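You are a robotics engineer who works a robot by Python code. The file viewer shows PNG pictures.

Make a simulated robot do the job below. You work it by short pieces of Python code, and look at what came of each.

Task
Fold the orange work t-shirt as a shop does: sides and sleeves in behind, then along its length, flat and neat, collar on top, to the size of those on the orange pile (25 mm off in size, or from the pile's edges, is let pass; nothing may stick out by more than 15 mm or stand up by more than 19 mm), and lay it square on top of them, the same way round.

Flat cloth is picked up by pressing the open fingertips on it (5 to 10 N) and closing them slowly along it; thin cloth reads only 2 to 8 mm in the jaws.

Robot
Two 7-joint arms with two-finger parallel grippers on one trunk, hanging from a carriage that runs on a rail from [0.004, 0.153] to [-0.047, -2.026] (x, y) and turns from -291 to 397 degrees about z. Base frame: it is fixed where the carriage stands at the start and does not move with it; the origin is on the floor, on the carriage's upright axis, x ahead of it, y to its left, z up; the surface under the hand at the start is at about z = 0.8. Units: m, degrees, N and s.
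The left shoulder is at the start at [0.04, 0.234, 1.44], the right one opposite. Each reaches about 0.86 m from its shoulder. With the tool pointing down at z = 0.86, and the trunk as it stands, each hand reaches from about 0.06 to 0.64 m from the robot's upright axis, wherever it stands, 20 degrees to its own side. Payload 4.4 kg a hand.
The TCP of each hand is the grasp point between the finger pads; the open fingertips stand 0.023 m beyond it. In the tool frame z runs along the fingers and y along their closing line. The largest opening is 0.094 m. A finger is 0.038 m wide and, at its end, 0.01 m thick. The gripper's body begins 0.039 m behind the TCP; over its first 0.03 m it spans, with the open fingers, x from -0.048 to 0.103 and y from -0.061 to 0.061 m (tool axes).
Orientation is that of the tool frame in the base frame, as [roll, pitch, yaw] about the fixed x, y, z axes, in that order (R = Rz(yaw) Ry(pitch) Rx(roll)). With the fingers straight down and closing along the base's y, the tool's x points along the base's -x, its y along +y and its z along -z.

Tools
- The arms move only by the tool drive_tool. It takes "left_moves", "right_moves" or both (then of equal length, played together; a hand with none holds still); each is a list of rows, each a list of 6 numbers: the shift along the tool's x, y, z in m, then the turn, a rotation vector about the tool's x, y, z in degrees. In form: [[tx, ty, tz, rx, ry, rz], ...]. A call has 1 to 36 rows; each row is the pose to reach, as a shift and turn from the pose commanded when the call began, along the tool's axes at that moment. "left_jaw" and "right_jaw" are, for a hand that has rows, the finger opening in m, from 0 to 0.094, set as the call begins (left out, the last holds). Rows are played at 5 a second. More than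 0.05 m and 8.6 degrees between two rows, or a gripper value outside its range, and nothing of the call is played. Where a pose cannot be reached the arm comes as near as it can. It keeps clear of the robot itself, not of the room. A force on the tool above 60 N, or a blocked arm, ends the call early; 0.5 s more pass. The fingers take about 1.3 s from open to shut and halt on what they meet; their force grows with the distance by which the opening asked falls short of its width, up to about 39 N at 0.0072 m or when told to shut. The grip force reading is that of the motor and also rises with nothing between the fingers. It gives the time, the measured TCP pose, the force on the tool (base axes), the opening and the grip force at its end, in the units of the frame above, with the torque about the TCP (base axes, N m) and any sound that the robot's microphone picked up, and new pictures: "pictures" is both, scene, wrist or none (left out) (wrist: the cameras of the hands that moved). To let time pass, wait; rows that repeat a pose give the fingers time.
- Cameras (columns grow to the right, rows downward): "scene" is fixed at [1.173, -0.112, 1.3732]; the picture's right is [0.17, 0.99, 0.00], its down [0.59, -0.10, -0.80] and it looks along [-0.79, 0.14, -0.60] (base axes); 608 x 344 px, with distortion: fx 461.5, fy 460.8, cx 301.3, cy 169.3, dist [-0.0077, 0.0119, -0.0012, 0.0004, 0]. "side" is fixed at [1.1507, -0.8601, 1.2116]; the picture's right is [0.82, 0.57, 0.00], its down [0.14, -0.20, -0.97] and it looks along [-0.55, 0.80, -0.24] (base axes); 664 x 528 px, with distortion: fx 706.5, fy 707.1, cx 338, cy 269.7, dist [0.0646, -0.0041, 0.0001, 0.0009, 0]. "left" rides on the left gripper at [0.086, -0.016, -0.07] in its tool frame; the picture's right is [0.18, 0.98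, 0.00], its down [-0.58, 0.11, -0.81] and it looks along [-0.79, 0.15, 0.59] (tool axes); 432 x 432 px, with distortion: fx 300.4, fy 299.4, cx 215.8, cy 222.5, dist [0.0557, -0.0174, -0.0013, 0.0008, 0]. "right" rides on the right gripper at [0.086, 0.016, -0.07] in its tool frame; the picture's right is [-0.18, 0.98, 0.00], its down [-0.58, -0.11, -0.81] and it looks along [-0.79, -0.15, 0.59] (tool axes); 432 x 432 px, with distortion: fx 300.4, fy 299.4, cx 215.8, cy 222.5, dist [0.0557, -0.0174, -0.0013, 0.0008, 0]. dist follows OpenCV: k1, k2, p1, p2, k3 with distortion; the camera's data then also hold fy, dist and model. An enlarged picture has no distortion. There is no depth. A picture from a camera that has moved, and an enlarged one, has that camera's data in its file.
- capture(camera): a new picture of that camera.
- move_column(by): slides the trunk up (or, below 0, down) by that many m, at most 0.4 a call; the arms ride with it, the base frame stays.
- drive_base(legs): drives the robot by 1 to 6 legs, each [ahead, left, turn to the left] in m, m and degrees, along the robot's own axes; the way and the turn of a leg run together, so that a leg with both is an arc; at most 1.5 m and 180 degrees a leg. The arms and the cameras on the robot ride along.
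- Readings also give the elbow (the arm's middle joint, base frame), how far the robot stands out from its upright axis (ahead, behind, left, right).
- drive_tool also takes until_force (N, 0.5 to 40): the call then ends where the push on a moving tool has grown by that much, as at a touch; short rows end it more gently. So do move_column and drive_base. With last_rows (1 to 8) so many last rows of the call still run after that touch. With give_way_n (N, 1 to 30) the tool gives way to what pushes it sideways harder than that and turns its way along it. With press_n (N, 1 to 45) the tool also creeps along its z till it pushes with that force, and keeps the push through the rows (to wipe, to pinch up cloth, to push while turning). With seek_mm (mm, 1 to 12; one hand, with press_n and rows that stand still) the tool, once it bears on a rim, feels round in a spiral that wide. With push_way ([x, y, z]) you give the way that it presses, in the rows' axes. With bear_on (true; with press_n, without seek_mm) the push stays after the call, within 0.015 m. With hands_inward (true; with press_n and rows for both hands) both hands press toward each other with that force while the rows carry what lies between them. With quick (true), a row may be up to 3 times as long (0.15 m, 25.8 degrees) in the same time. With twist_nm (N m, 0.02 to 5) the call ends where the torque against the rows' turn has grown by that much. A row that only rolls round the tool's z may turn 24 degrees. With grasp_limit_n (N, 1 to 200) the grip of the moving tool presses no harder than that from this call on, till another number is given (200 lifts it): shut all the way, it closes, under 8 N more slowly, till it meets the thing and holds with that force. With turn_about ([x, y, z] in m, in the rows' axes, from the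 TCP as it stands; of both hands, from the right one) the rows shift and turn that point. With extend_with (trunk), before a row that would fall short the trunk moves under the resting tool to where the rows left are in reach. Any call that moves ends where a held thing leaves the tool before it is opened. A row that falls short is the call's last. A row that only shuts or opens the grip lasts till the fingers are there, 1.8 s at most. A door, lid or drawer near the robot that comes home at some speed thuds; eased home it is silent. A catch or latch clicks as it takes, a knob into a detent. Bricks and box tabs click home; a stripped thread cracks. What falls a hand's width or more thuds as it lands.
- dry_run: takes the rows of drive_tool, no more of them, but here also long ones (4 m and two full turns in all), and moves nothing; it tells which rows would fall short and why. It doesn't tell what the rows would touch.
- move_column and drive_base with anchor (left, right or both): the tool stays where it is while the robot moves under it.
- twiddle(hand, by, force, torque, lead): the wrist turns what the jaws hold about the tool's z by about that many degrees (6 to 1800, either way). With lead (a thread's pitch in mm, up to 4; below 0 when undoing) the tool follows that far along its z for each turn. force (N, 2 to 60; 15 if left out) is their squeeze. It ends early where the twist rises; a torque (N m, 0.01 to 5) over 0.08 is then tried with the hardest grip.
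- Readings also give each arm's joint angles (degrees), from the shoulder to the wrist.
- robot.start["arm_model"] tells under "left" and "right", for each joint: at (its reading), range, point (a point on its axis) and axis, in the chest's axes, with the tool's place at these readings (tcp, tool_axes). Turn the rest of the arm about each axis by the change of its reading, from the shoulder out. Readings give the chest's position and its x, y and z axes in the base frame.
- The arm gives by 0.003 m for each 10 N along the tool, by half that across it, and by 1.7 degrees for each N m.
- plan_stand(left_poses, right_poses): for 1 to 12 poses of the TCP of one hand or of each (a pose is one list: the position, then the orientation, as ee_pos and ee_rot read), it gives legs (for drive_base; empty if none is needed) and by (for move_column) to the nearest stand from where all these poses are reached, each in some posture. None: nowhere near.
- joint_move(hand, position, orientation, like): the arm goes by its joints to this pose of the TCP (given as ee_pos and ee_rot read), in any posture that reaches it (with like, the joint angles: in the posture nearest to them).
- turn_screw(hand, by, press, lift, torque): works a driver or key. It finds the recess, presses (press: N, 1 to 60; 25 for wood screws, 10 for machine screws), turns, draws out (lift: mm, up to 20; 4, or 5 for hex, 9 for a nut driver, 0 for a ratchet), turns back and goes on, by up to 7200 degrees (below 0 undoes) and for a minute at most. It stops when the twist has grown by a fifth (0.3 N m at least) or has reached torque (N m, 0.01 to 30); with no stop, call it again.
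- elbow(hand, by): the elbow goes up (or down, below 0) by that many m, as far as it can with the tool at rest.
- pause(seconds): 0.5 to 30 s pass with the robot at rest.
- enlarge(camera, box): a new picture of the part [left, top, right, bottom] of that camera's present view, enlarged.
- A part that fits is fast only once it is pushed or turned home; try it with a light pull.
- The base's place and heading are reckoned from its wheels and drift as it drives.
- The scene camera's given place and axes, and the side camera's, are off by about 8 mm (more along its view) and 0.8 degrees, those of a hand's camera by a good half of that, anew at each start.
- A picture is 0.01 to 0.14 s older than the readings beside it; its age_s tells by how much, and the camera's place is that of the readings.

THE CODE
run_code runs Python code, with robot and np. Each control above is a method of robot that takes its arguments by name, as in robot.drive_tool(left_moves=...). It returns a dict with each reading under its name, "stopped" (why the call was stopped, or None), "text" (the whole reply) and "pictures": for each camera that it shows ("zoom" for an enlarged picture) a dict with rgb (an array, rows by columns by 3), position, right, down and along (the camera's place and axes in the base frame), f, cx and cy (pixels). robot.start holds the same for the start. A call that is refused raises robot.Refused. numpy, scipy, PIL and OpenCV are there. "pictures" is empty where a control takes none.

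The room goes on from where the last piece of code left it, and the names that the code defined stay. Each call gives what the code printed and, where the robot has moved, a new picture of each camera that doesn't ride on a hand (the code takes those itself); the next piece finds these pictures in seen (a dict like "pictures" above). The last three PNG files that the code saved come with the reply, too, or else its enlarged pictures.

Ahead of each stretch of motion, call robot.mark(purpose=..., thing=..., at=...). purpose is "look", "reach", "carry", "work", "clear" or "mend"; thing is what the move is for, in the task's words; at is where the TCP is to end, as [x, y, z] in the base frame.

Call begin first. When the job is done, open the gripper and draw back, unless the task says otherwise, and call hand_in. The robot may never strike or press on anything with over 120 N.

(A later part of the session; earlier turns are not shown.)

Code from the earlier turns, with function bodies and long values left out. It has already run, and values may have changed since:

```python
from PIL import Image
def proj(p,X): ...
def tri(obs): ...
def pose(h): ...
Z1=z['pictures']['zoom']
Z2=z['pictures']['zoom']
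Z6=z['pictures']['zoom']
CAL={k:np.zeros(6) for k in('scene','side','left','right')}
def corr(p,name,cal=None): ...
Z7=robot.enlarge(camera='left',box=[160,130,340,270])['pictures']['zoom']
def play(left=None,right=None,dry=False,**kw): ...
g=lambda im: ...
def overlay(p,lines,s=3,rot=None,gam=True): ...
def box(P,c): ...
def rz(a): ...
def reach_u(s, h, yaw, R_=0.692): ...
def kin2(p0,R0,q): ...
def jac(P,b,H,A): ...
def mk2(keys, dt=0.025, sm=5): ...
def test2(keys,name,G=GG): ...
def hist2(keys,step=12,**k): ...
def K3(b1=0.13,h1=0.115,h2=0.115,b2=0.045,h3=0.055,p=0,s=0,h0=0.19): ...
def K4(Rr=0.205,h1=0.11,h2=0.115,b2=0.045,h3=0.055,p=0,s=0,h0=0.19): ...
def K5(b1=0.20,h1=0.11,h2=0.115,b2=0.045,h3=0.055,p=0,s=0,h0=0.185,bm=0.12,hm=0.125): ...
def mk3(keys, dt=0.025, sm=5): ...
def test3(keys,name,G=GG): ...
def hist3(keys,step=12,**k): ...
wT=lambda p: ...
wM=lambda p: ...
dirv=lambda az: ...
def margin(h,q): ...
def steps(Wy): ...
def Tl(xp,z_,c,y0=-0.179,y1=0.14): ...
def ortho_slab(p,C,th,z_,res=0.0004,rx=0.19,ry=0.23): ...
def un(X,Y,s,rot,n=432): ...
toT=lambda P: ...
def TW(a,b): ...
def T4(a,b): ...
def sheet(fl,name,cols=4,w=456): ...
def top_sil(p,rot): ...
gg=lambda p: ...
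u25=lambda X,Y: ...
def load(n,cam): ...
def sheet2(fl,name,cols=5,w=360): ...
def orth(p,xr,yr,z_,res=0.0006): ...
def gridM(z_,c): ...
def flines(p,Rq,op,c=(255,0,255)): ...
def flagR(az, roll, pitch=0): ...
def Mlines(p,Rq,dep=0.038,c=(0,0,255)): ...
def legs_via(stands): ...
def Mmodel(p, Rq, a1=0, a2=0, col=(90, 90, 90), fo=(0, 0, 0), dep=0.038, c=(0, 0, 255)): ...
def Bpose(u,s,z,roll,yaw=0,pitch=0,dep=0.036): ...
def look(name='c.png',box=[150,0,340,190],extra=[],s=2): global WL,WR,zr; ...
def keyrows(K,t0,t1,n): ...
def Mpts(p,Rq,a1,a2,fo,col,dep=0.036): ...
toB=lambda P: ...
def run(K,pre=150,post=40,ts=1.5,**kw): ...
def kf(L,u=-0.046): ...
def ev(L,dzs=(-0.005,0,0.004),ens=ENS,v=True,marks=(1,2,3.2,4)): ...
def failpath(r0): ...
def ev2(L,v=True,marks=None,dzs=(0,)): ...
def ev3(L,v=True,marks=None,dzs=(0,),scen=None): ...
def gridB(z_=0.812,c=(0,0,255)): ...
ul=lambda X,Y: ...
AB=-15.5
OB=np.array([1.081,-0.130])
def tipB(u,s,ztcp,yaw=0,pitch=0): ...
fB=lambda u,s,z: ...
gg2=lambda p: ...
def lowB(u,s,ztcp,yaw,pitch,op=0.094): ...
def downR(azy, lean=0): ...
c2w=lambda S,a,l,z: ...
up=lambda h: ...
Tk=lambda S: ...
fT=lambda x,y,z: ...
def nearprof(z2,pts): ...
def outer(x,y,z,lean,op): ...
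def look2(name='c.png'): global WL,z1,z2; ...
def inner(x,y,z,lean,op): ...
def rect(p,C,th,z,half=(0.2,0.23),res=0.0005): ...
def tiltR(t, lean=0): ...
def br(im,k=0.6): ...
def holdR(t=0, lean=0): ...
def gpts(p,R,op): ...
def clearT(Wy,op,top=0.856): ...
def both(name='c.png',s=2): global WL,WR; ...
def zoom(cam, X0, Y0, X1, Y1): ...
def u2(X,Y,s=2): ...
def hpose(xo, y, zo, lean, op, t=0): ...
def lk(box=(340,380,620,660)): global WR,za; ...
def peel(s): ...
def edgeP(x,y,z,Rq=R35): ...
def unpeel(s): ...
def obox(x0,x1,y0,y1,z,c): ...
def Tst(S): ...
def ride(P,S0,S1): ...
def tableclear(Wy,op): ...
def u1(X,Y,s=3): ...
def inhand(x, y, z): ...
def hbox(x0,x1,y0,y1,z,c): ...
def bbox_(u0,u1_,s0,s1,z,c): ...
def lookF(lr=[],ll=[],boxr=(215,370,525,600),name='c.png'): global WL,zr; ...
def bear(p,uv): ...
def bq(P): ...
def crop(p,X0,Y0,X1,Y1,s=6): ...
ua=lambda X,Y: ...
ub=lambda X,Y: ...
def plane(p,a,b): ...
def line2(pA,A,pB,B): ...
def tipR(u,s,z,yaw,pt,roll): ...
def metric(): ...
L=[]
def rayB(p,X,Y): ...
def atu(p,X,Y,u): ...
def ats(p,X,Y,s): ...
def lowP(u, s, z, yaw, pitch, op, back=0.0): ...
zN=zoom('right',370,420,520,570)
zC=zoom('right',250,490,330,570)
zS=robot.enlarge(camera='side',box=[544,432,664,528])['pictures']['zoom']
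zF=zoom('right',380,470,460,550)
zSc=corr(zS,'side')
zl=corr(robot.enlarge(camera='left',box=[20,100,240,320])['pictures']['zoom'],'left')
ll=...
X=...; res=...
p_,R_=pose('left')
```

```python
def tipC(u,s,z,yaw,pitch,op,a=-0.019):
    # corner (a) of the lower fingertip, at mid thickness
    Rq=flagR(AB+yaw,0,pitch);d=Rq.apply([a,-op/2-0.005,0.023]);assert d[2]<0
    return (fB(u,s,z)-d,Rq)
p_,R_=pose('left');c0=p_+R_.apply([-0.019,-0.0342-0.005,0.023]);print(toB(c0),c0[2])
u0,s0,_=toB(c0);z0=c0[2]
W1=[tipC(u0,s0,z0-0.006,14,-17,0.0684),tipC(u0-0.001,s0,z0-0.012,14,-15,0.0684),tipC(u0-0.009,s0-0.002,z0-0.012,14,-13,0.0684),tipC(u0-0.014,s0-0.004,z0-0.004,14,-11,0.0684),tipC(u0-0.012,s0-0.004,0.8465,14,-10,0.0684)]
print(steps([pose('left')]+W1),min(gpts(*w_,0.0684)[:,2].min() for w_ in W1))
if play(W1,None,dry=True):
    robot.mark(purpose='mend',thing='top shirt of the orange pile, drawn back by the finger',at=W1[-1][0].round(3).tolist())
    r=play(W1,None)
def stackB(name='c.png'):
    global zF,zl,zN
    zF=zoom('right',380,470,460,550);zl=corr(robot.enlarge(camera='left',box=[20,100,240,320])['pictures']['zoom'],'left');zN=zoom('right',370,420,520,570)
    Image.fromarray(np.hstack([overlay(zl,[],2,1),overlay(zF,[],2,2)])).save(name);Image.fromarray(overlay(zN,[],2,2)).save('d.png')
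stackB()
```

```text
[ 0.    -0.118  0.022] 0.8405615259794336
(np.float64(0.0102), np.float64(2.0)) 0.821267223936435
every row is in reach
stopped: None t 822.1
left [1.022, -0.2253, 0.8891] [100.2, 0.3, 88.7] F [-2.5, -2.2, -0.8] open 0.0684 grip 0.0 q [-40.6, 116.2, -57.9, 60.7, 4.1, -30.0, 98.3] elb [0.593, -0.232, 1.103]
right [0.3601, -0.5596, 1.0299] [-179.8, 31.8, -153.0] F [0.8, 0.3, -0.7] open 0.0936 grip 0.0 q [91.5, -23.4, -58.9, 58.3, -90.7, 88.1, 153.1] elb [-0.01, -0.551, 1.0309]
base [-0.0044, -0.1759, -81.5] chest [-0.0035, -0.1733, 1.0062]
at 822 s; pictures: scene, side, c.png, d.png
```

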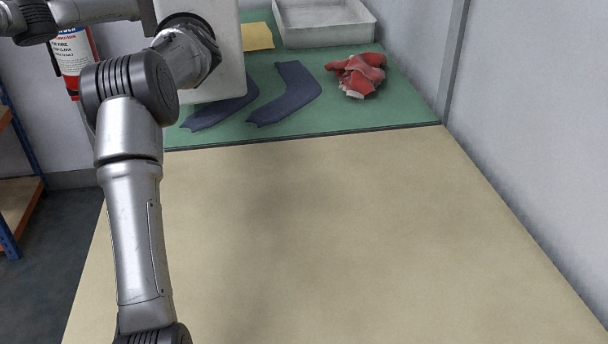

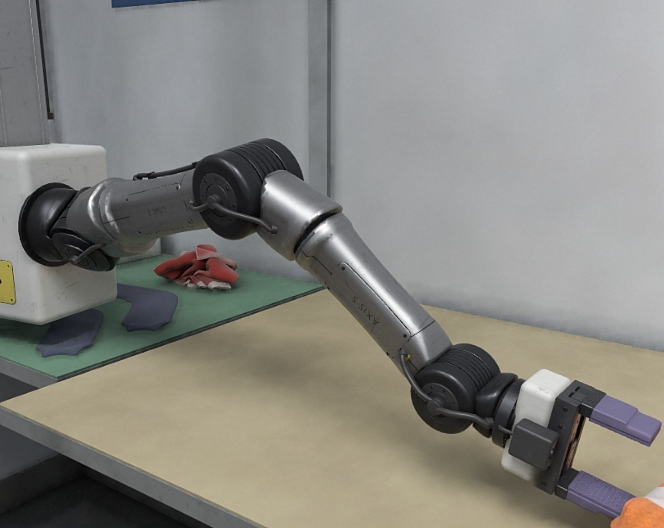

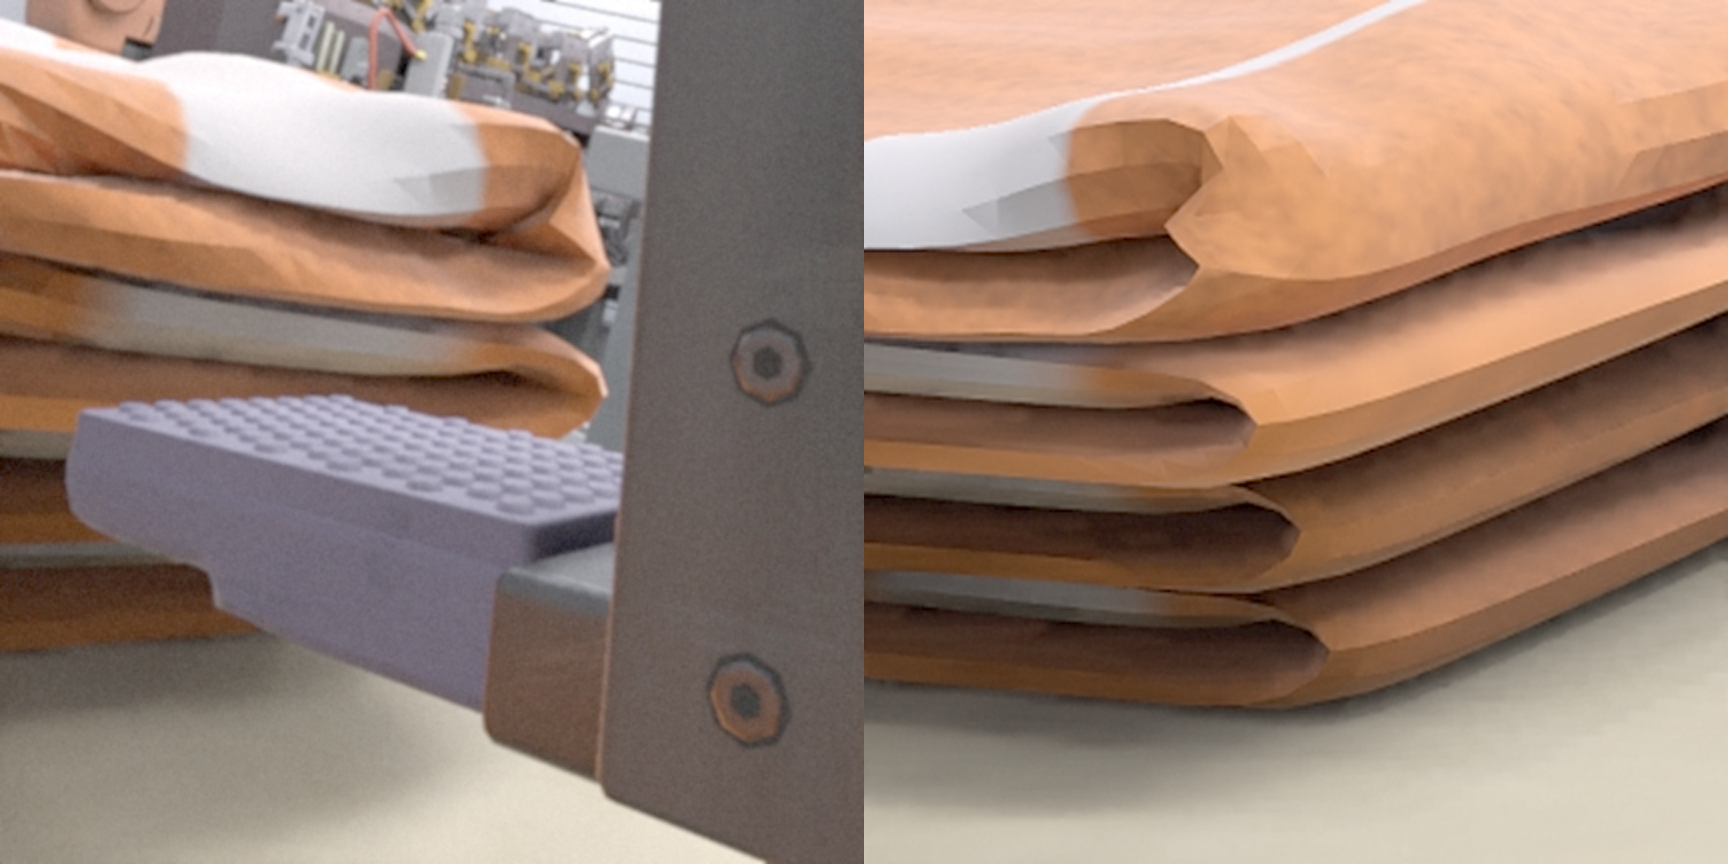

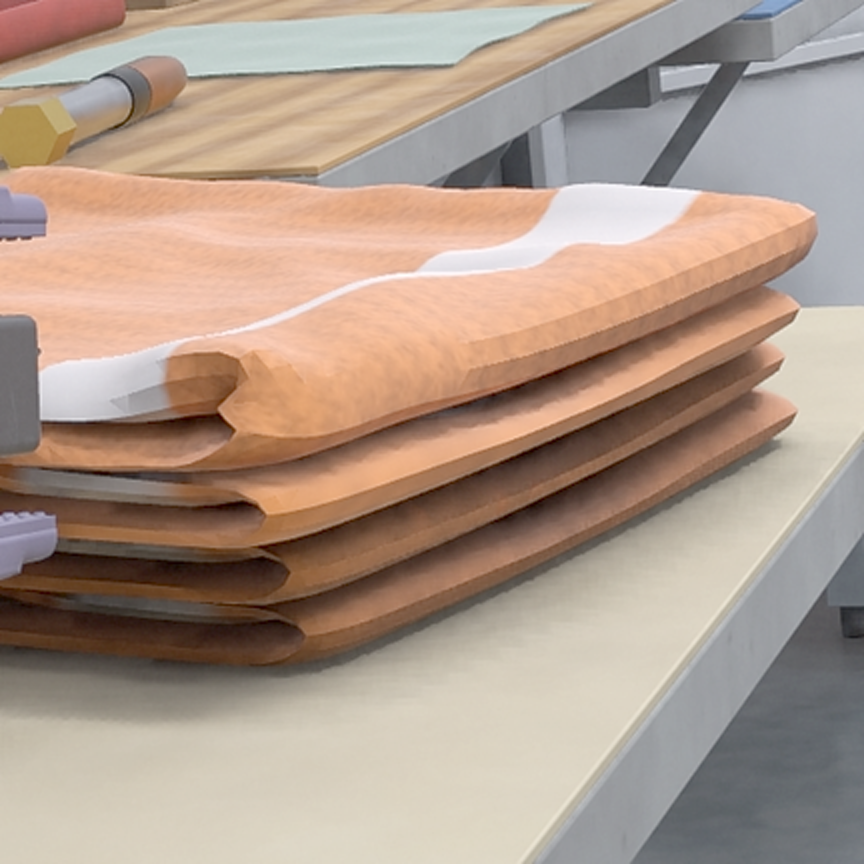

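```python
for nm,a,b in(('T corner',(388,422),(606,393)),('T stripe',(226,388),(452,357)),('shirt corner',(334,265),(610,268)),('shirt stripe',(208,190),(487,185))):
    X,res=tri([(zF,u2(*a)),(zl,u1(*b,s=2))]);print(nm,toB(X),round(X[2],4),res)
print('T far',[atu(zN,799,308,u) for u in(0.275,0.28,0.285)],'M',ats(zN,290,572,-0.170),atu(zN,785,360,0.296))
p_,R_=pose('left');c0=p_+R_.apply([-0.019,-0.0342-0.005,0.023]);print(toB(c0),c0[2])
```

```text
T corner [ 0.002 -0.177  0.036] 0.8544 [array([ 0. , -1.2]), array([1.1, 0. ])]
T stripe [ 0.005 -0.148  0.038] 0.8565 [array([ 0. , -1.6]), array([1.5, 0.1])]
shirt corner [ 0.001 -0.171  0.055] 0.8741 [array([-0.3, -4.8]), array([4.2, 0.2])]
shirt stripe [ 0.006 -0.148  0.063] 0.882 [array([-0.6, -5.5]), array([5.2, 0.3])]
T far [array([ 0.275 , -0.188 ,  0.8521]), array([ 0.28  , -0.1855,  0.851 ]), array([ 0.285, -0.183,  0.85 ])] M [ 0.0198 -0.17    0.8347] [ 0.296  -0.1709  0.8309]
[-0.011 -0.122  0.028] 0.846546651135537
at 822 s; pictures: none, as the robot has not moved
```

```python
W2=[tipC(u,-0.122+(u+0.011)*0.42,0.8468,14,-10,0.0684) for u in(-0.005,0.001,0.006,0.010,0.0135)]
if play(W2,None,dry=True):
    robot.mark(purpose='mend',thing='top shirt of the orange pile, pushed flush',at=W2[-1][0].round(3).tolist())
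    r=play(W2,None)
stackB()
```

```text
every row is in reach
stopped: None t 823.6
left [1.0479, -0.2219, 0.8893] [99.8, 0.0, 88.7] F [-4.0, -2.7, 0.9] open 0.0684 grip 0.2 q [-44.5, 111.9, -53.2, 50.0, 4.0, -24.2, 96.3] elb [0.601, -0.221, 1.073]
right [0.3597, -0.5599, 1.03] [-179.8, 31.8, -153.0] F [1.0, 0.4, -0.5] open 0.0936 grip 0.0 q [91.9, -23.5, -58.7, 57.9, -90.6, 88.4, 153.0] elb [-0.009, -0.55, 1.03]
base [-0.0044, -0.1759, -81.5] chest [-0.0038, -0.1735, 1.003]
at 824 s; pictures: scene, side, c.png, d.png
```

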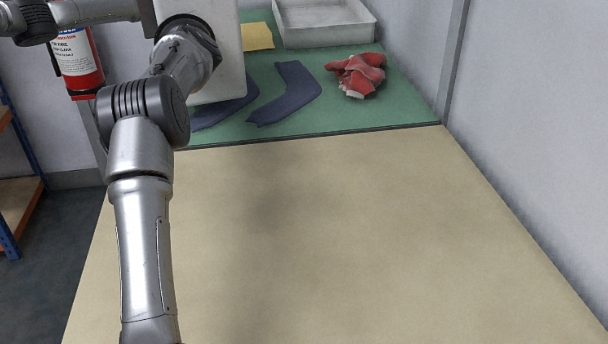

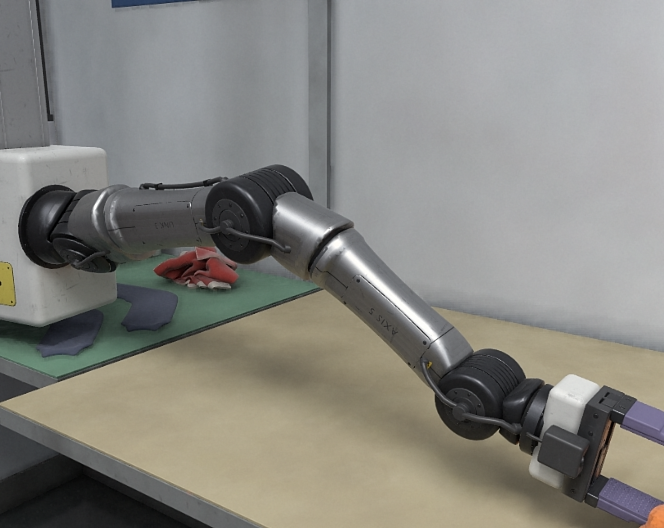

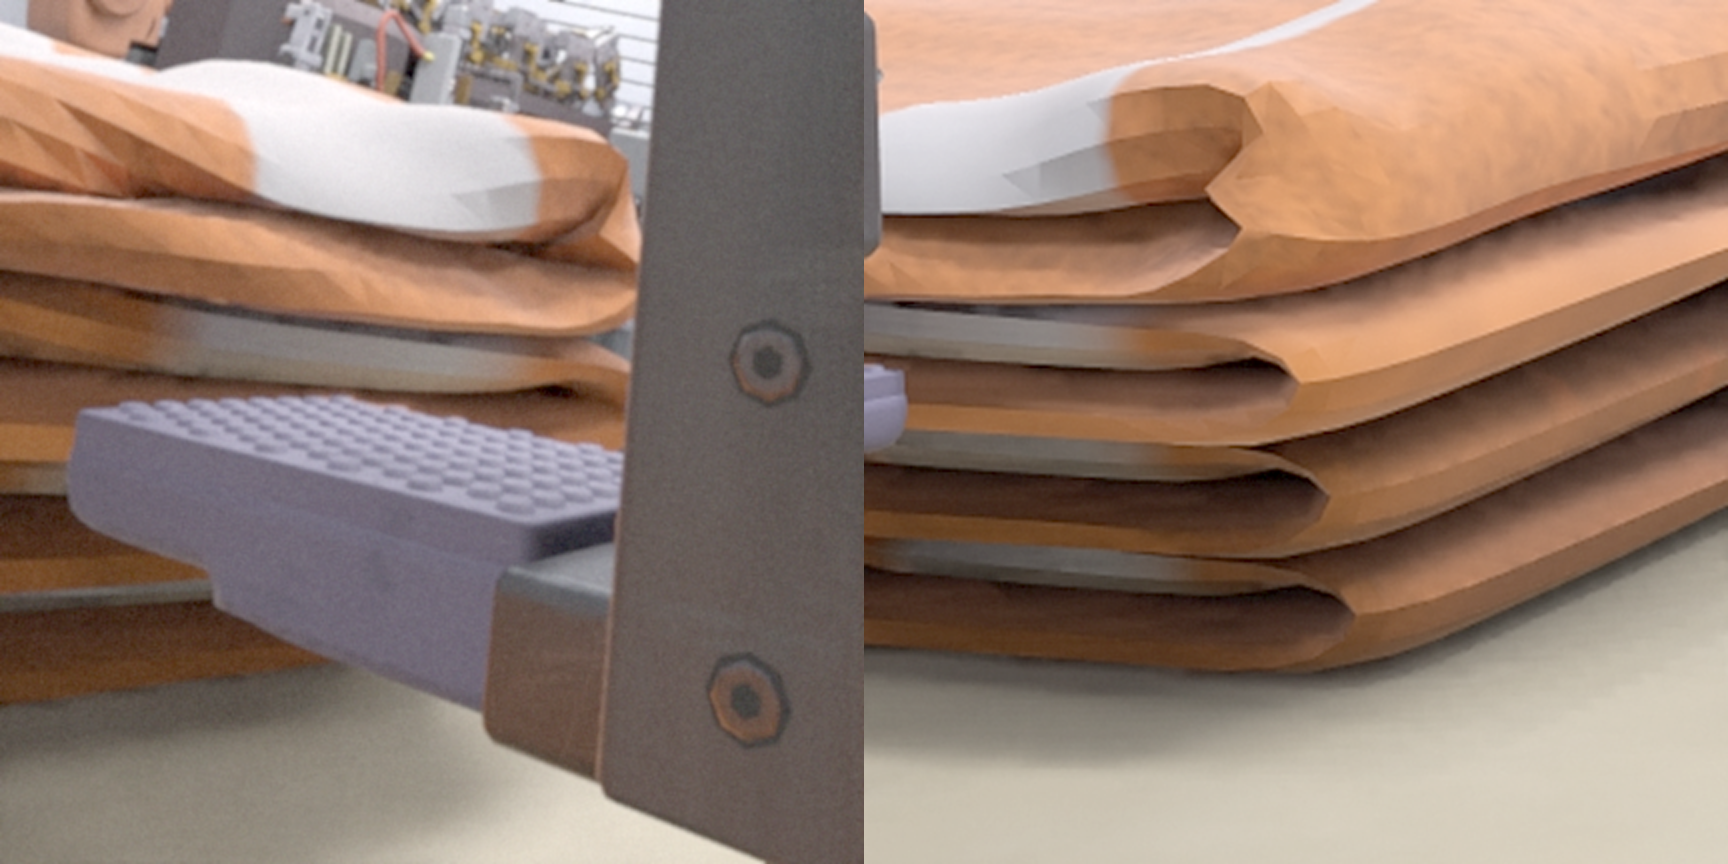

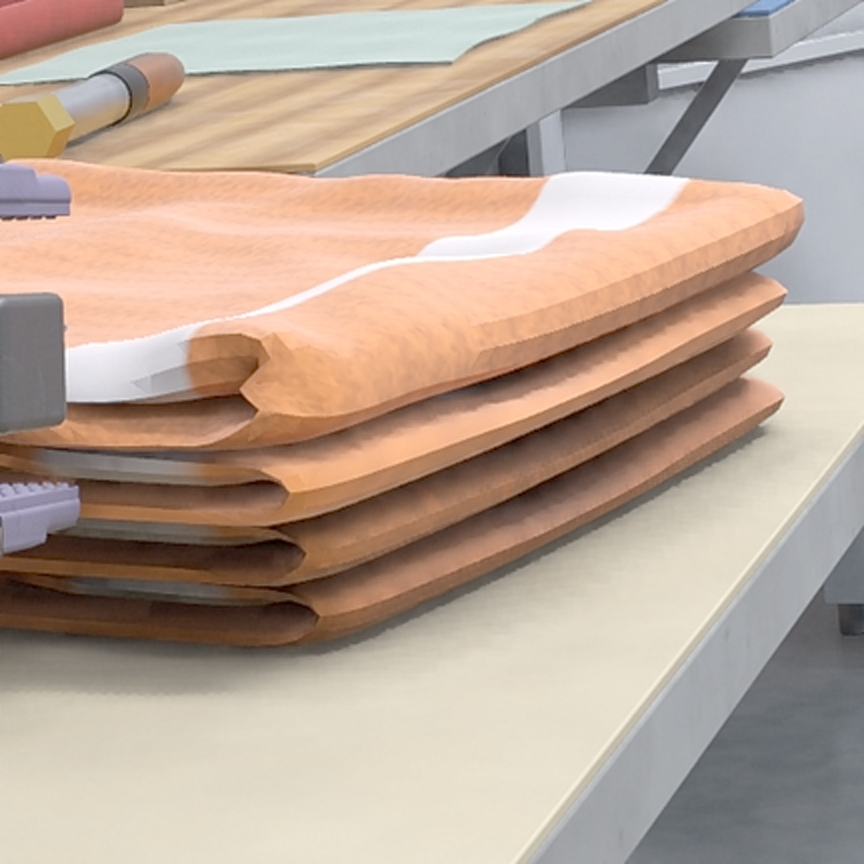

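```python
def atz(p,X,Y,z):
    c,v=rayB(p,X,Y);return (c+v*(z-c[2])/v[2]).round(4)
X,res=tri([(zF,u2(266,345)),(zl,u1(512,375,s=2))]);print('T stripe',toB(X),X[2],res)
print('T near',atz(zF,1298-864,382,0.8544),'M near',atz(zF,1329-864,497,0.8349),'B near',atz(zF,1355-864,611,0.8170))
for nm,a,z in(('T',(786,291),0.8513),('M',(771,343),0.8310),('B',(783,396),0.8119)): print(nm,'far',atz(zN,*a,z),[atu(zN,*a,u)[1] for u in(0.29,0.30,0.31,0.32)])
zC=zoom('right',250,490,330,570)
w=corr(robot.capture(camera='left')['pictures']['left'],'left')
Image.fromarray(np.hstack([overlay(w,[],2,1),overlay(zC,[],2,2)])).save('c.png')
```

```text
T stripe [ 0.022 -0.143  0.038] 0.8571331700913646 [array([ 0.1, -3.5]), array([3.5, 0.2])]
T near [ 0.022  -0.1708  0.8544] M near [ 0.0353 -0.1647  0.8349] B near [ 0.0421 -0.1624  0.817 ]
T far [ 0.3029 -0.1705  0.8513] [np.float64(-0.1771), np.float64(-0.172), np.float64(-0.1668), np.float64(-0.1617)]
M far [ 0.3181 -0.1557  0.831 ] [np.float64(-0.1703), np.float64(-0.1651), np.float64(-0.1599), np.float64(-0.1547)]
B far [ 0.3253 -0.1547  0.8119] [np.float64(-0.173), np.float64(-0.1678), np.float64(-0.1626), np.float64(-0.1575)]
at 824 s; pictures: c.png
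```

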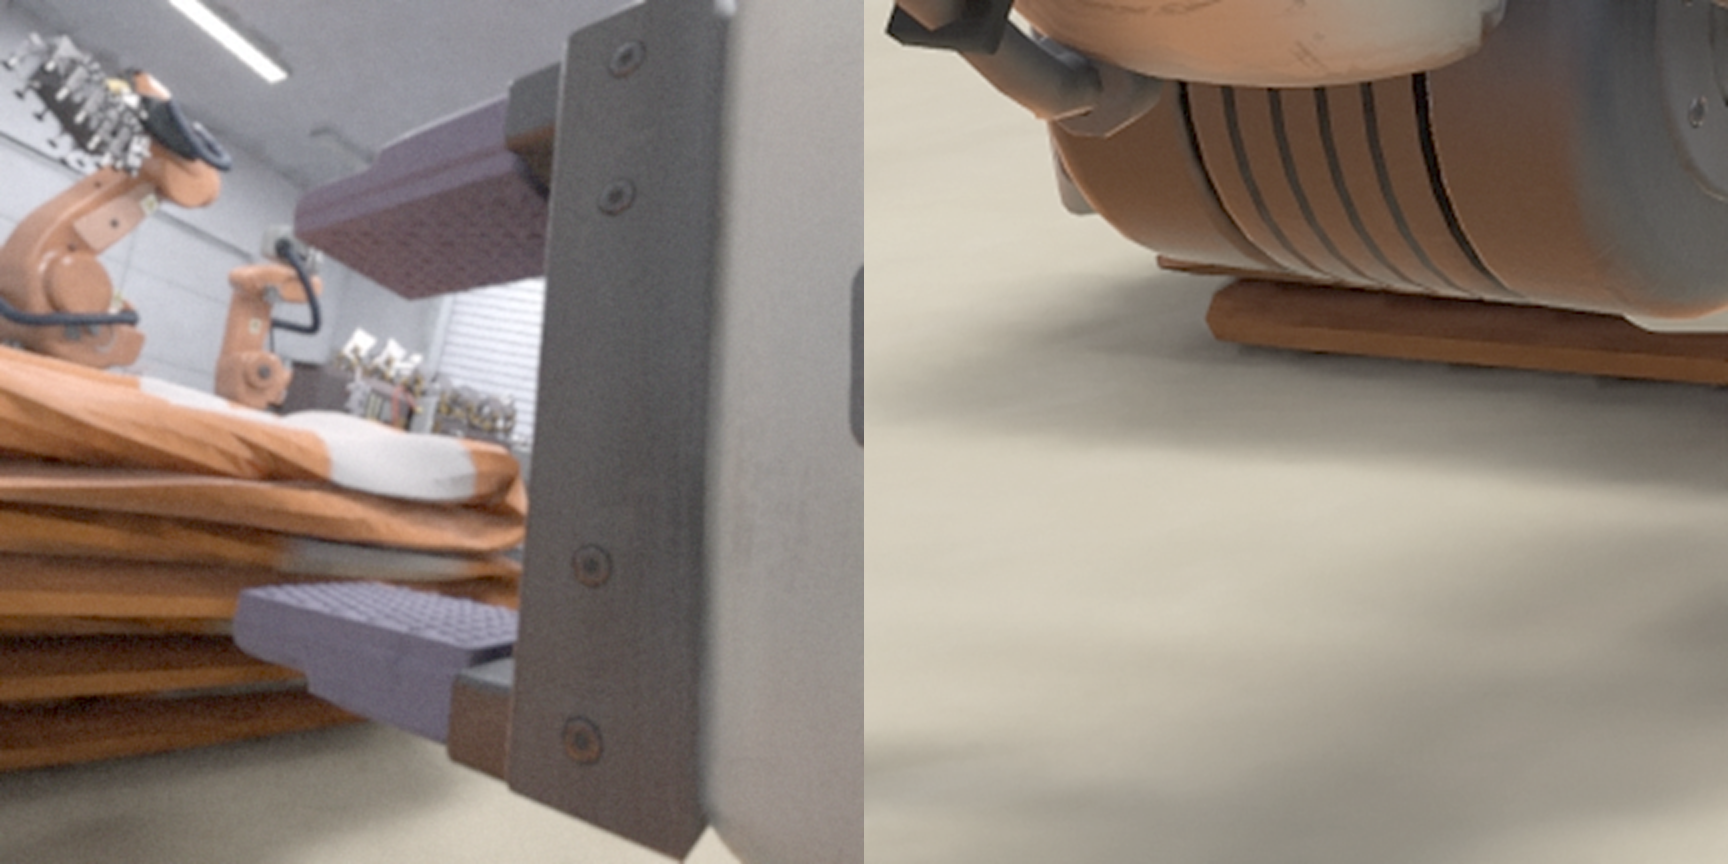

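```python
p_,R_=pose('left');c0=p_+R_.apply([-0.019,-0.0342-0.005,0.023]);u0,s0=(rz(-AB)@(c0[:2]-OB));print(u0,s0,c0[2])
W3=[tipC(u0-0.003,s0-0.001,0.8432,14,-9,0.0684),tipC(u0,s0,0.8432,14,-8,0.0684)]
W3+=[tipC(u0+0.015*k,s0+0.006*k,0.8432+0.0075*kz,14,-8,0.0684) for k,kz in((0.3,0.4),(0.68,0.75),(1,1))]
if play(W3,None,dry=True):
    robot.mark(purpose='mend',thing='top shirt of the orange pile, pushed flush',at=W3[-1][0].round(3).tolist())
    r=play(W3,None)
stackB()
```

```text
0.012827413252583119 -0.11189969330109291 0.8467571918986284
every row is in reach
stopped: None t 825.1
left [1.0636, -0.2208, 0.893] [97.9, -0.2, 88.1] F [-3.4, -0.9, 2.4] open 0.0682 grip 0.0 q [-48.3, 108.1, -46.8, 42.0, 3.2, -21.9, 93.4] elb [0.606, -0.21, 1.05]
right [0.3597, -0.5597, 1.0299] [-179.8, 31.8, -153.0] F [0.7, 0.1, -1.0] open 0.0936 grip 0.0 q [91.8, -23.5, -58.7, 58.0, -90.6, 88.3, 153.1] elb [-0.009, -0.55, 1.03]
base [-0.0044, -0.1759, -81.5] chest [-0.0039, -0.1734, 1.0033]
at 825 s; pictures: scene, side, c.png, d.png
```

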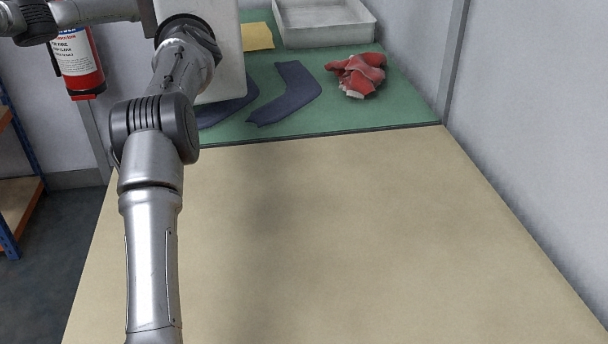

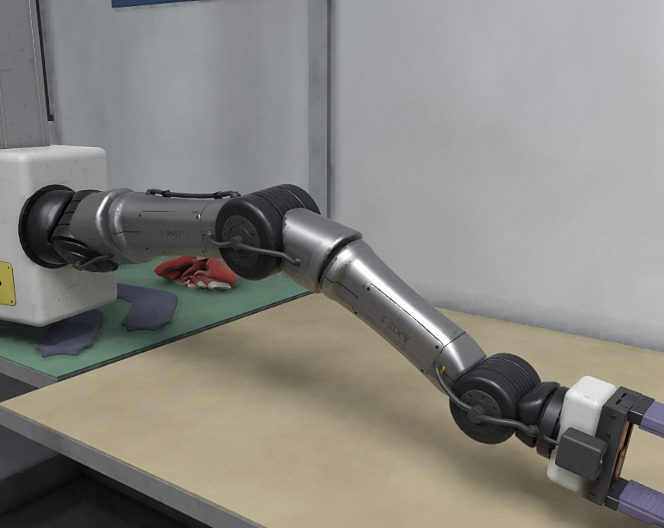

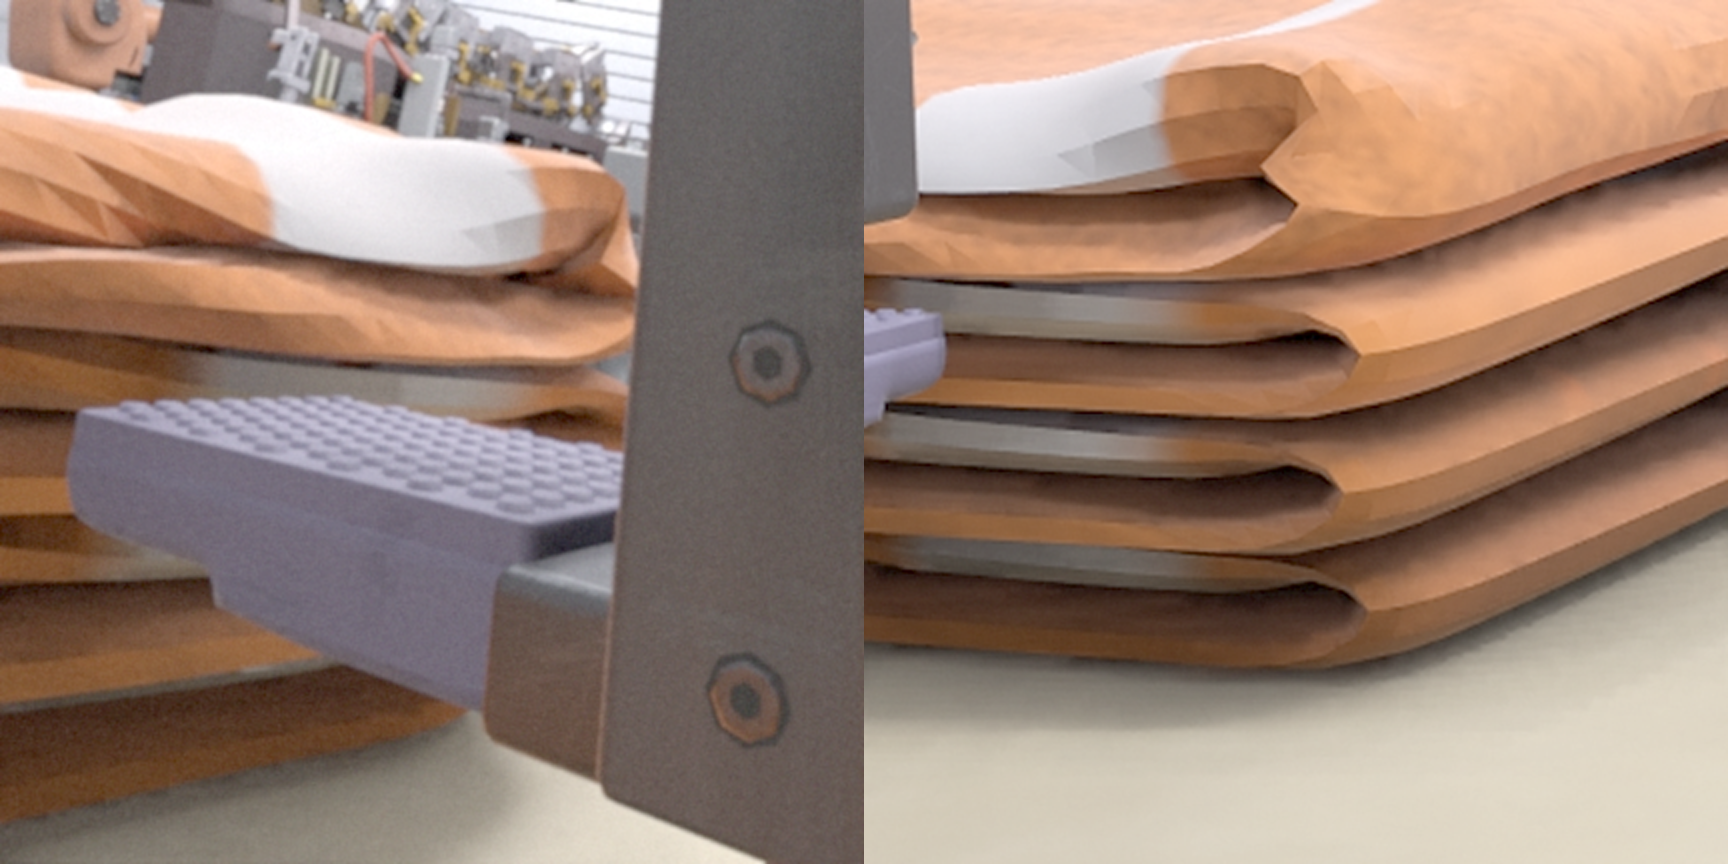

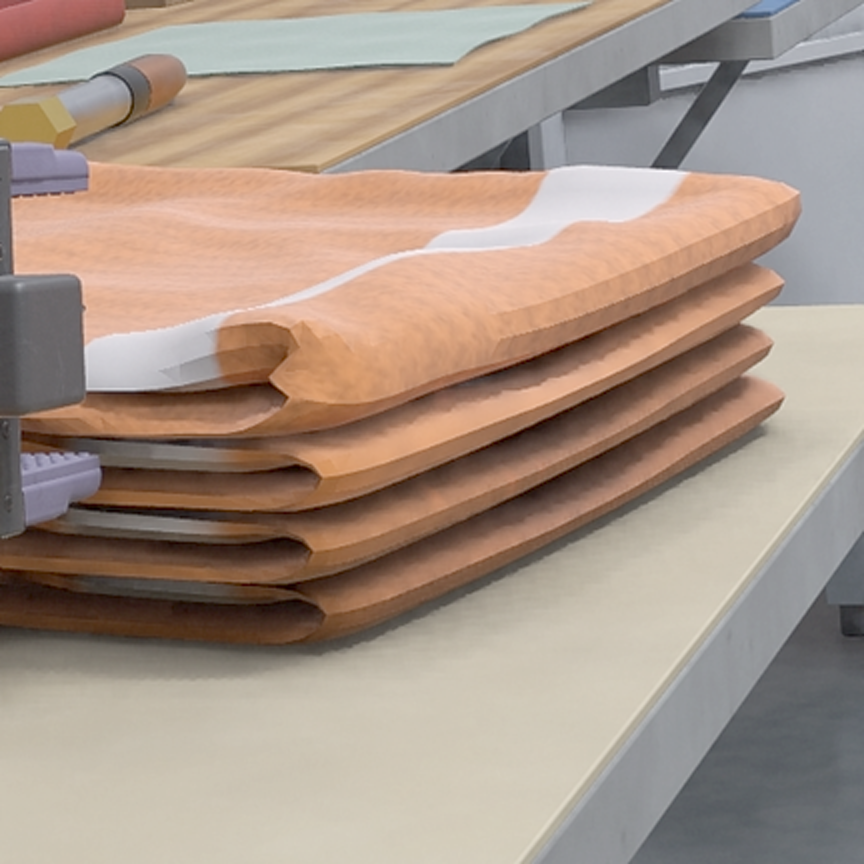

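```python
X,res=tri([(zF,u2(321,318)),(zl,u1(515,395,s=2))]);print('T stripe',toB(X),X[2],res)
X,res=tri([(zF,u2(302,122)),(zl,u1(545,225,s=2))]);print('shirt stripe',toB(X),X[2],res)
print('T near',atz(zF,1361-864,353,0.8550),ats(zF,1361-864,353,-0.166),'M near',atz(zF,1340-864,491,0.8349),'B near',atz(zF,1367-864,609,0.8170))
for nm,a,z in(('shirt',(801,200),0.88),('T',(784,283),0.8513),('M',(772,343),0.8310),('B',(785,396),0.8119)): print(nm,'far',atz(zN,*a,z),[atu(zN,*a,u)[1] for u in(0.30,0.31,0.32,0.33)])
p_,R_=pose('left');c0=p_+R_.apply([-0.019,-0.0342-0.005,0.023]);print(toB(c0),c0[2])
```

```text
T stripe [ 0.039 -0.14   0.039] 0.8576088409726679 [array([ 0. , -0.7]), array([0.7, 0. ])]
shirt stripe [ 0.04  -0.139  0.065] 0.8832900508854795 [array([-0.7, -6.7]), array([6.6, 0.2])]
T near [ 0.0359 -0.1713  0.855 ] [ 0.0435 -0.166   0.8529] M near [ 0.0382 -0.1641  0.8349] B near [ 0.0431 -0.1632  0.817 ]
shirt far [ 0.306  -0.1764  0.88  ] [np.float64(-0.1794), np.float64(-0.1744), np.float64(-0.1693), np.float64(-0.1643)]
T far [ 0.3154 -0.1631  0.8513] [np.float64(-0.171), np.float64(-0.1659), np.float64(-0.1608), np.float64(-0.1556)]
M far [ 0.3178 -0.1558  0.831 ] [np.float64(-0.165), np.float64(-0.1598), np.float64(-0.1546), np.float64(-0.1494)]
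B far [ 0.325  -0.1551  0.8119] [np.float64(-0.168), np.float64(-0.1629), np.float64(-0.1577), np.float64(-0.1526)]
[ 0.029 -0.106  0.032] 0.8509447379178628
at 825 s; pictures: none, as the robot has not moved
```

```python
P0=robot.start['pictures'];print({k:(np.round(v['position'],3),np.round(v['along'],2)) for k,v in P0.items()})
def pileL(uc,sc,yaw,c,zs=(0.80,0.856)):
    out=[]
    for z in zs:
        out+=box([fB(*(np.array([uc,sc])+rz(yaw)@[a,b]),z) for a,b in((-0.138,-0.179),(0.138,-0.179),(0.138,0.179),(-0.138,0.179))],c)
    return out
Ls=pileL(0.196,0.020,0,(0,255,0))+pileL(0.170,0.016,1.2,(255,0,255))
ims=[overlay(corr(P0[k],k),Ls,2,2) for k in('left','right') if k in P0]
Image.fromarray(np.hstack(ims)).save('c.png')
Image.fromarray(overlay(corr(P0['side'],'side'),Ls,2)).save('d.png')
for l in L[:32]: print(l)
```

```text
{'scene': (array([ 1.173, -0.112,  1.373]), array([-0.79,  0.14, -0.6 ])), 'right': (array([ 0.459, -0.21 ,  1.101]), array([ 0.79, -0.15, -0.59])), 'left': (array([0.415, 0.238, 1.119]), array([ 0.79,  0.15, -0.59])), 'side': (array([ 1.151, -0.86 ,  1.212]), array([-0.55,  0.8 , -0.24]))}
('D0', [1.151, -0.86, 1.212], [-0.55, 0.8, -0.24], 706, (528, 664))
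('L1', [0.501, 0.203, 1.206], [0.91, -0.2, -0.37], 300, (432, 432))
('Z1', [0.501, 0.203, 1.206], [0.91, -0.2, -0.37], 817, (432, 432))
('Z2', [0.501, 0.203, 1.206], [0.91, -0.2, -0.37], 654, (432, 432))
('Z3', [0.596, -0.226, 1.291], [0.94, 0.04, -0.35], 652, (432, 432))
('Z4', [0.596, -0.226, 1.291], [0.94, 0.04, -0.35], 1632, (432, 432))
('Z5', [0.596, -0.226, 1.291], [0.94, 0.04, -0.35], 1633, (432, 432))
('Z6', [0.596, -0.226, 1.291], [0.94, 0.04, -0.35], 725, (432, 432))
('D1', [1.151, -0.86, 1.212], [-0.55, 0.8, -0.24], 706, (528, 664))
('Z6c', [0.598, -0.225, 1.294], [0.94, 0.04, -0.35], 725, (432, 432))
('Sc', [1.168, -0.11, 1.374], [-0.8, 0.13, -0.59], 462, (344, 608))
('L3', [0.446, 0.016, 0.936], [0.03, 0.81, -0.59], 300, (432, 432))
('Z7', [0.496, -0.053, 1.205], [0.91, -0.21, -0.37], 727, (432, 432))
('L4', [0.451, 0.016, 0.896], [0.04, 0.81, -0.59], 300, (432, 432))
('R4', [0.544, -0.329, 0.894], [-0.28, 0.76, -0.59], 300, (432, 432))
('c1', [1.168, -0.11, 1.375], [-0.8, 0.13, -0.59], 882, (346, 608))
('ZD', [1.151, -0.86, 1.212], [-0.55, 0.8, -0.24], 2916, (524, 664))
('R5', [0.369, -0.267, 0.906], [0.86, 0.45, -0.22], 300, (432, 432))
('Z8', [0.369, -0.266, 0.905], [0.86, 0.45, -0.22], 813, (432, 432))
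('Z9', [0.369, -0.266, 0.905], [0.86, 0.45, -0.22], 1115, (432, 432))
('Z9c', [0.369, -0.265, 0.91], [0.87, 0.45, -0.22], 1115, (432, 432))
('Z10', [0.369, -0.266, 0.905], [0.86, 0.45, -0.22], 1821, (432, 432))
('Z11', [0.369, -0.266, 0.905], [0.86, 0.45, -0.22], 1805, (432, 432))
('Z', [0.369, -0.266, 0.905], [0.86, 0.45, -0.22], 1805, (432, 432))
('ZD2', [1.151, -0.86, 1.212], [-0.55, 0.8, -0.24], 4248, (524, 664))
('ZD3', [1.151, -0.86, 1.212], [-0.55, 0.8, -0.24], 2916, (524, 664))
('Zc', [1.149, -0.859, 1.21], [-0.55, 0.8, -0.24], 2916, (524, 664))
('L6', [0.905, -0.223, 0.969], [0.64, 0.7, -0.32], 300, (432, 432))
('R6', [0.443, -0.289, 0.91], [-0.22, 0.78, -0.59], 300, (432, 432))
('Z12', [0.905, -0.223, 0.969], [0.64, 0.7, -0.32], 738, (432, 432))
('L7', [0.941, -0.216, 0.918], [0.72, 0.63, -0.27], 300, (432, 432))
('Z13', [0.941, -0.216, 0.918], [0.72, 0.63, -0.27], 997, (432, 432))
at 825 s; pictures: c.png, d.png
```

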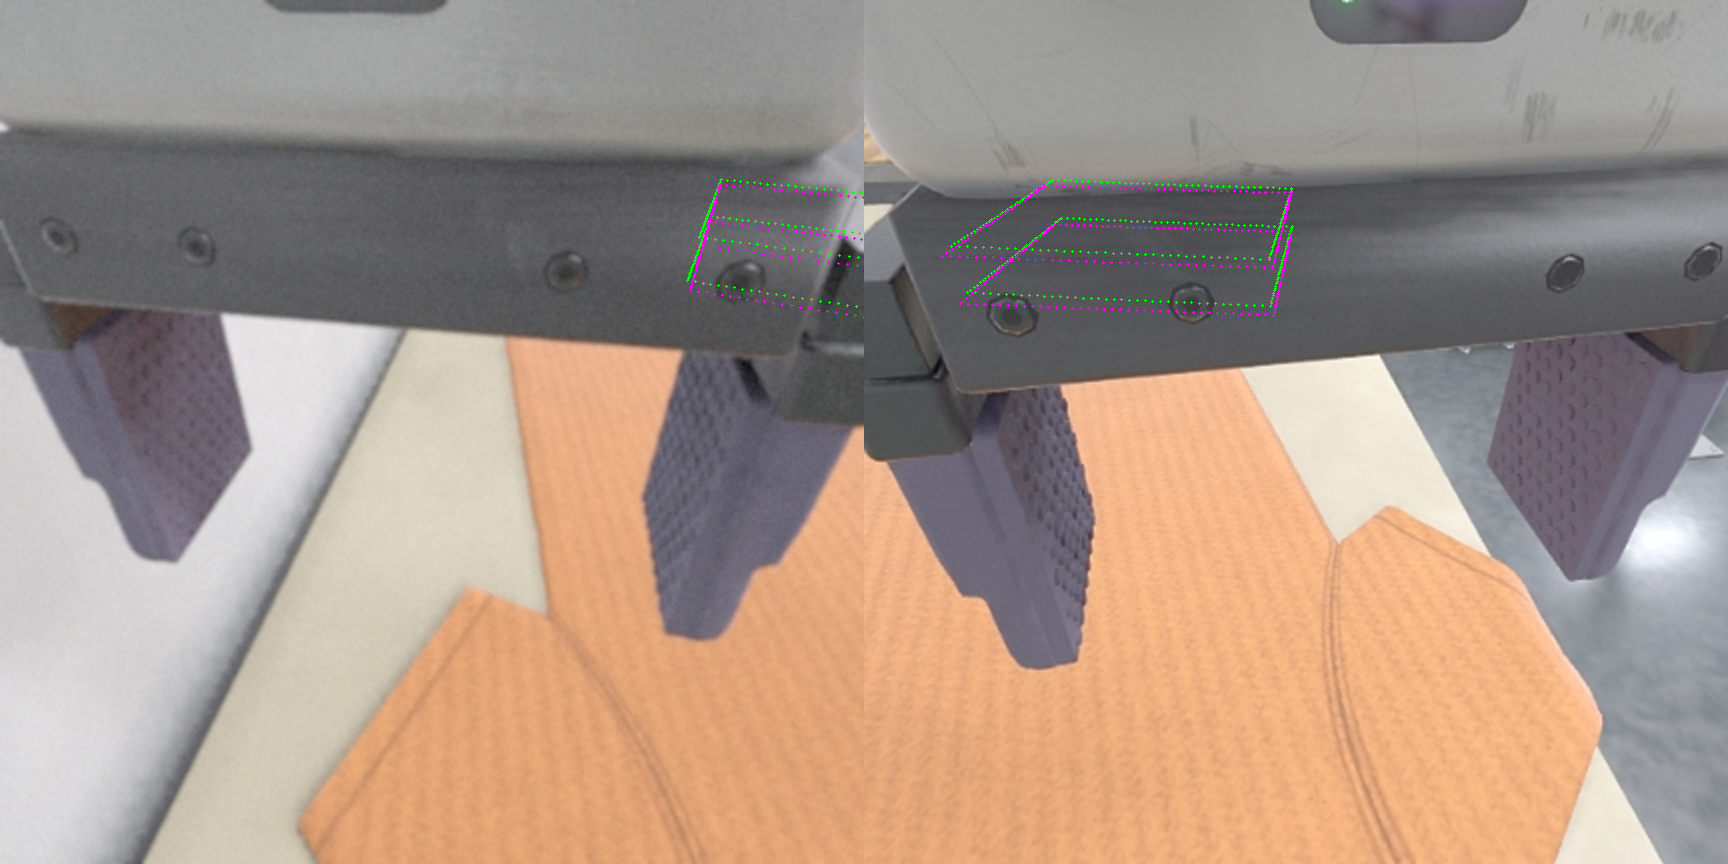

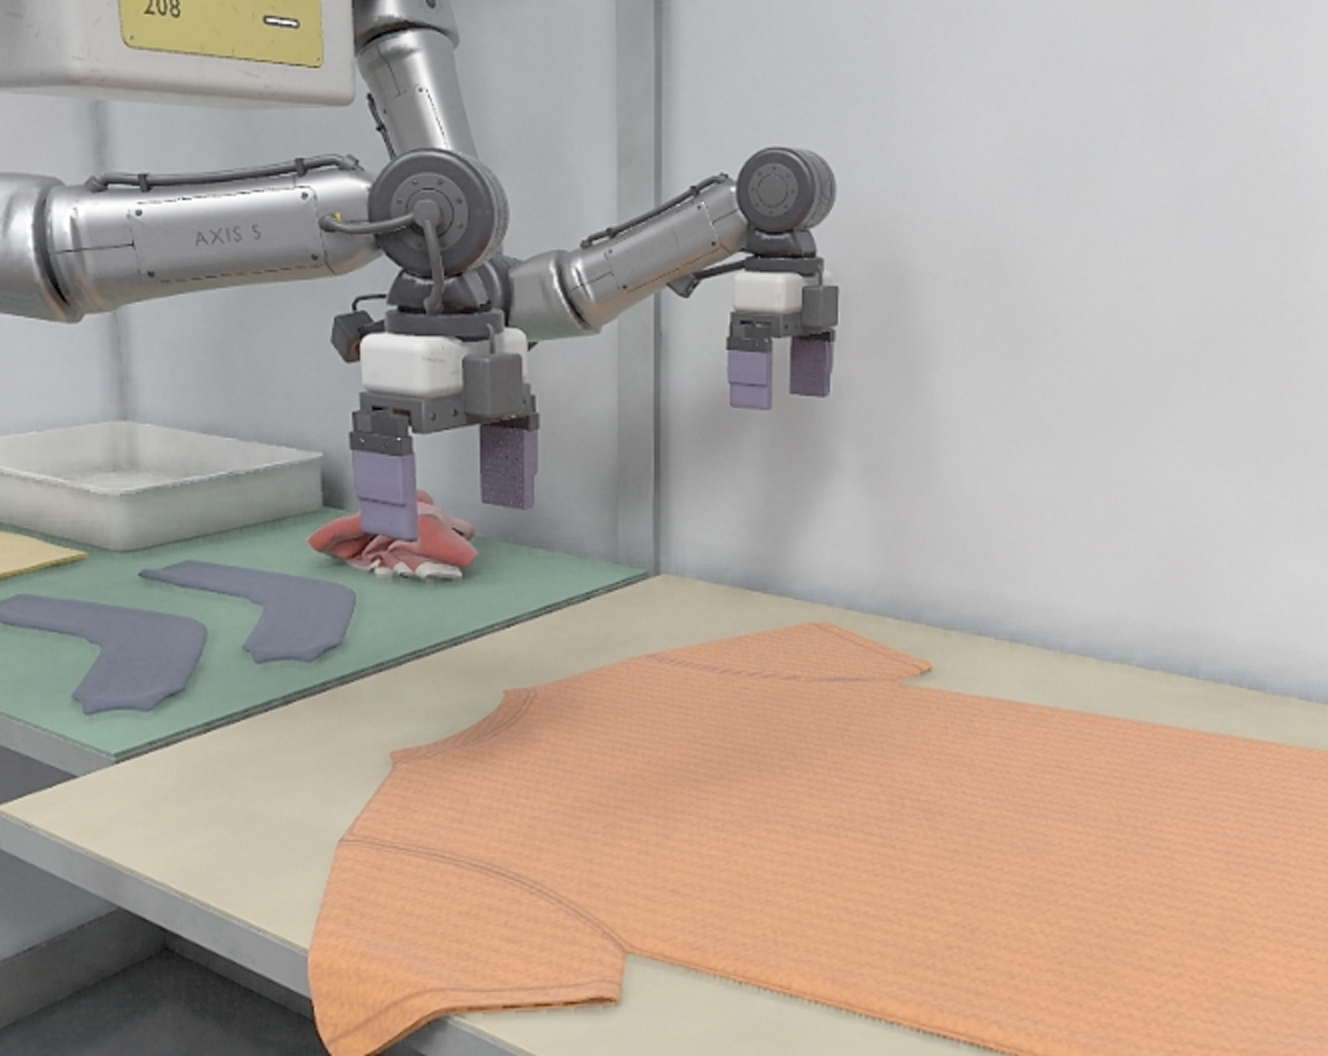

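```python
print(CAL)
ims=[overlay(corr(Z1,'left'),Ls,2,2),overlay(corr(Z6,'right'),Ls,2,2)]
Image.fromarray(np.hstack(ims)).save('c.png')
ims=[overlay(corr(Z2,'left'),Ls,2,2),overlay(corr(Z7,'left'),Ls,2,2)]
Image.fromarray(np.hstack(ims)).save('d.png')
```

```text
{'scene': array([ 0.00132144, -0.00487084,  0.00318719, -0.00972161,  0.00289798, -0.01897473]), 'side': array([-0.00038868,  0.00090563,  0.00208841, -0.0020524 , -0.0026819 ,  0.00699738]), 'left': array([-0.0008382 ,  0.00013675, -0.00216886, -0.0014669 ,  0.00154622, -0.00672414]), 'right': array([ 0.00084906,  0.00498485, -0.00003158,  0.00390723,  0.00040058,  0.00312932])}
at 825 s; pictures: c.png, d.png
```

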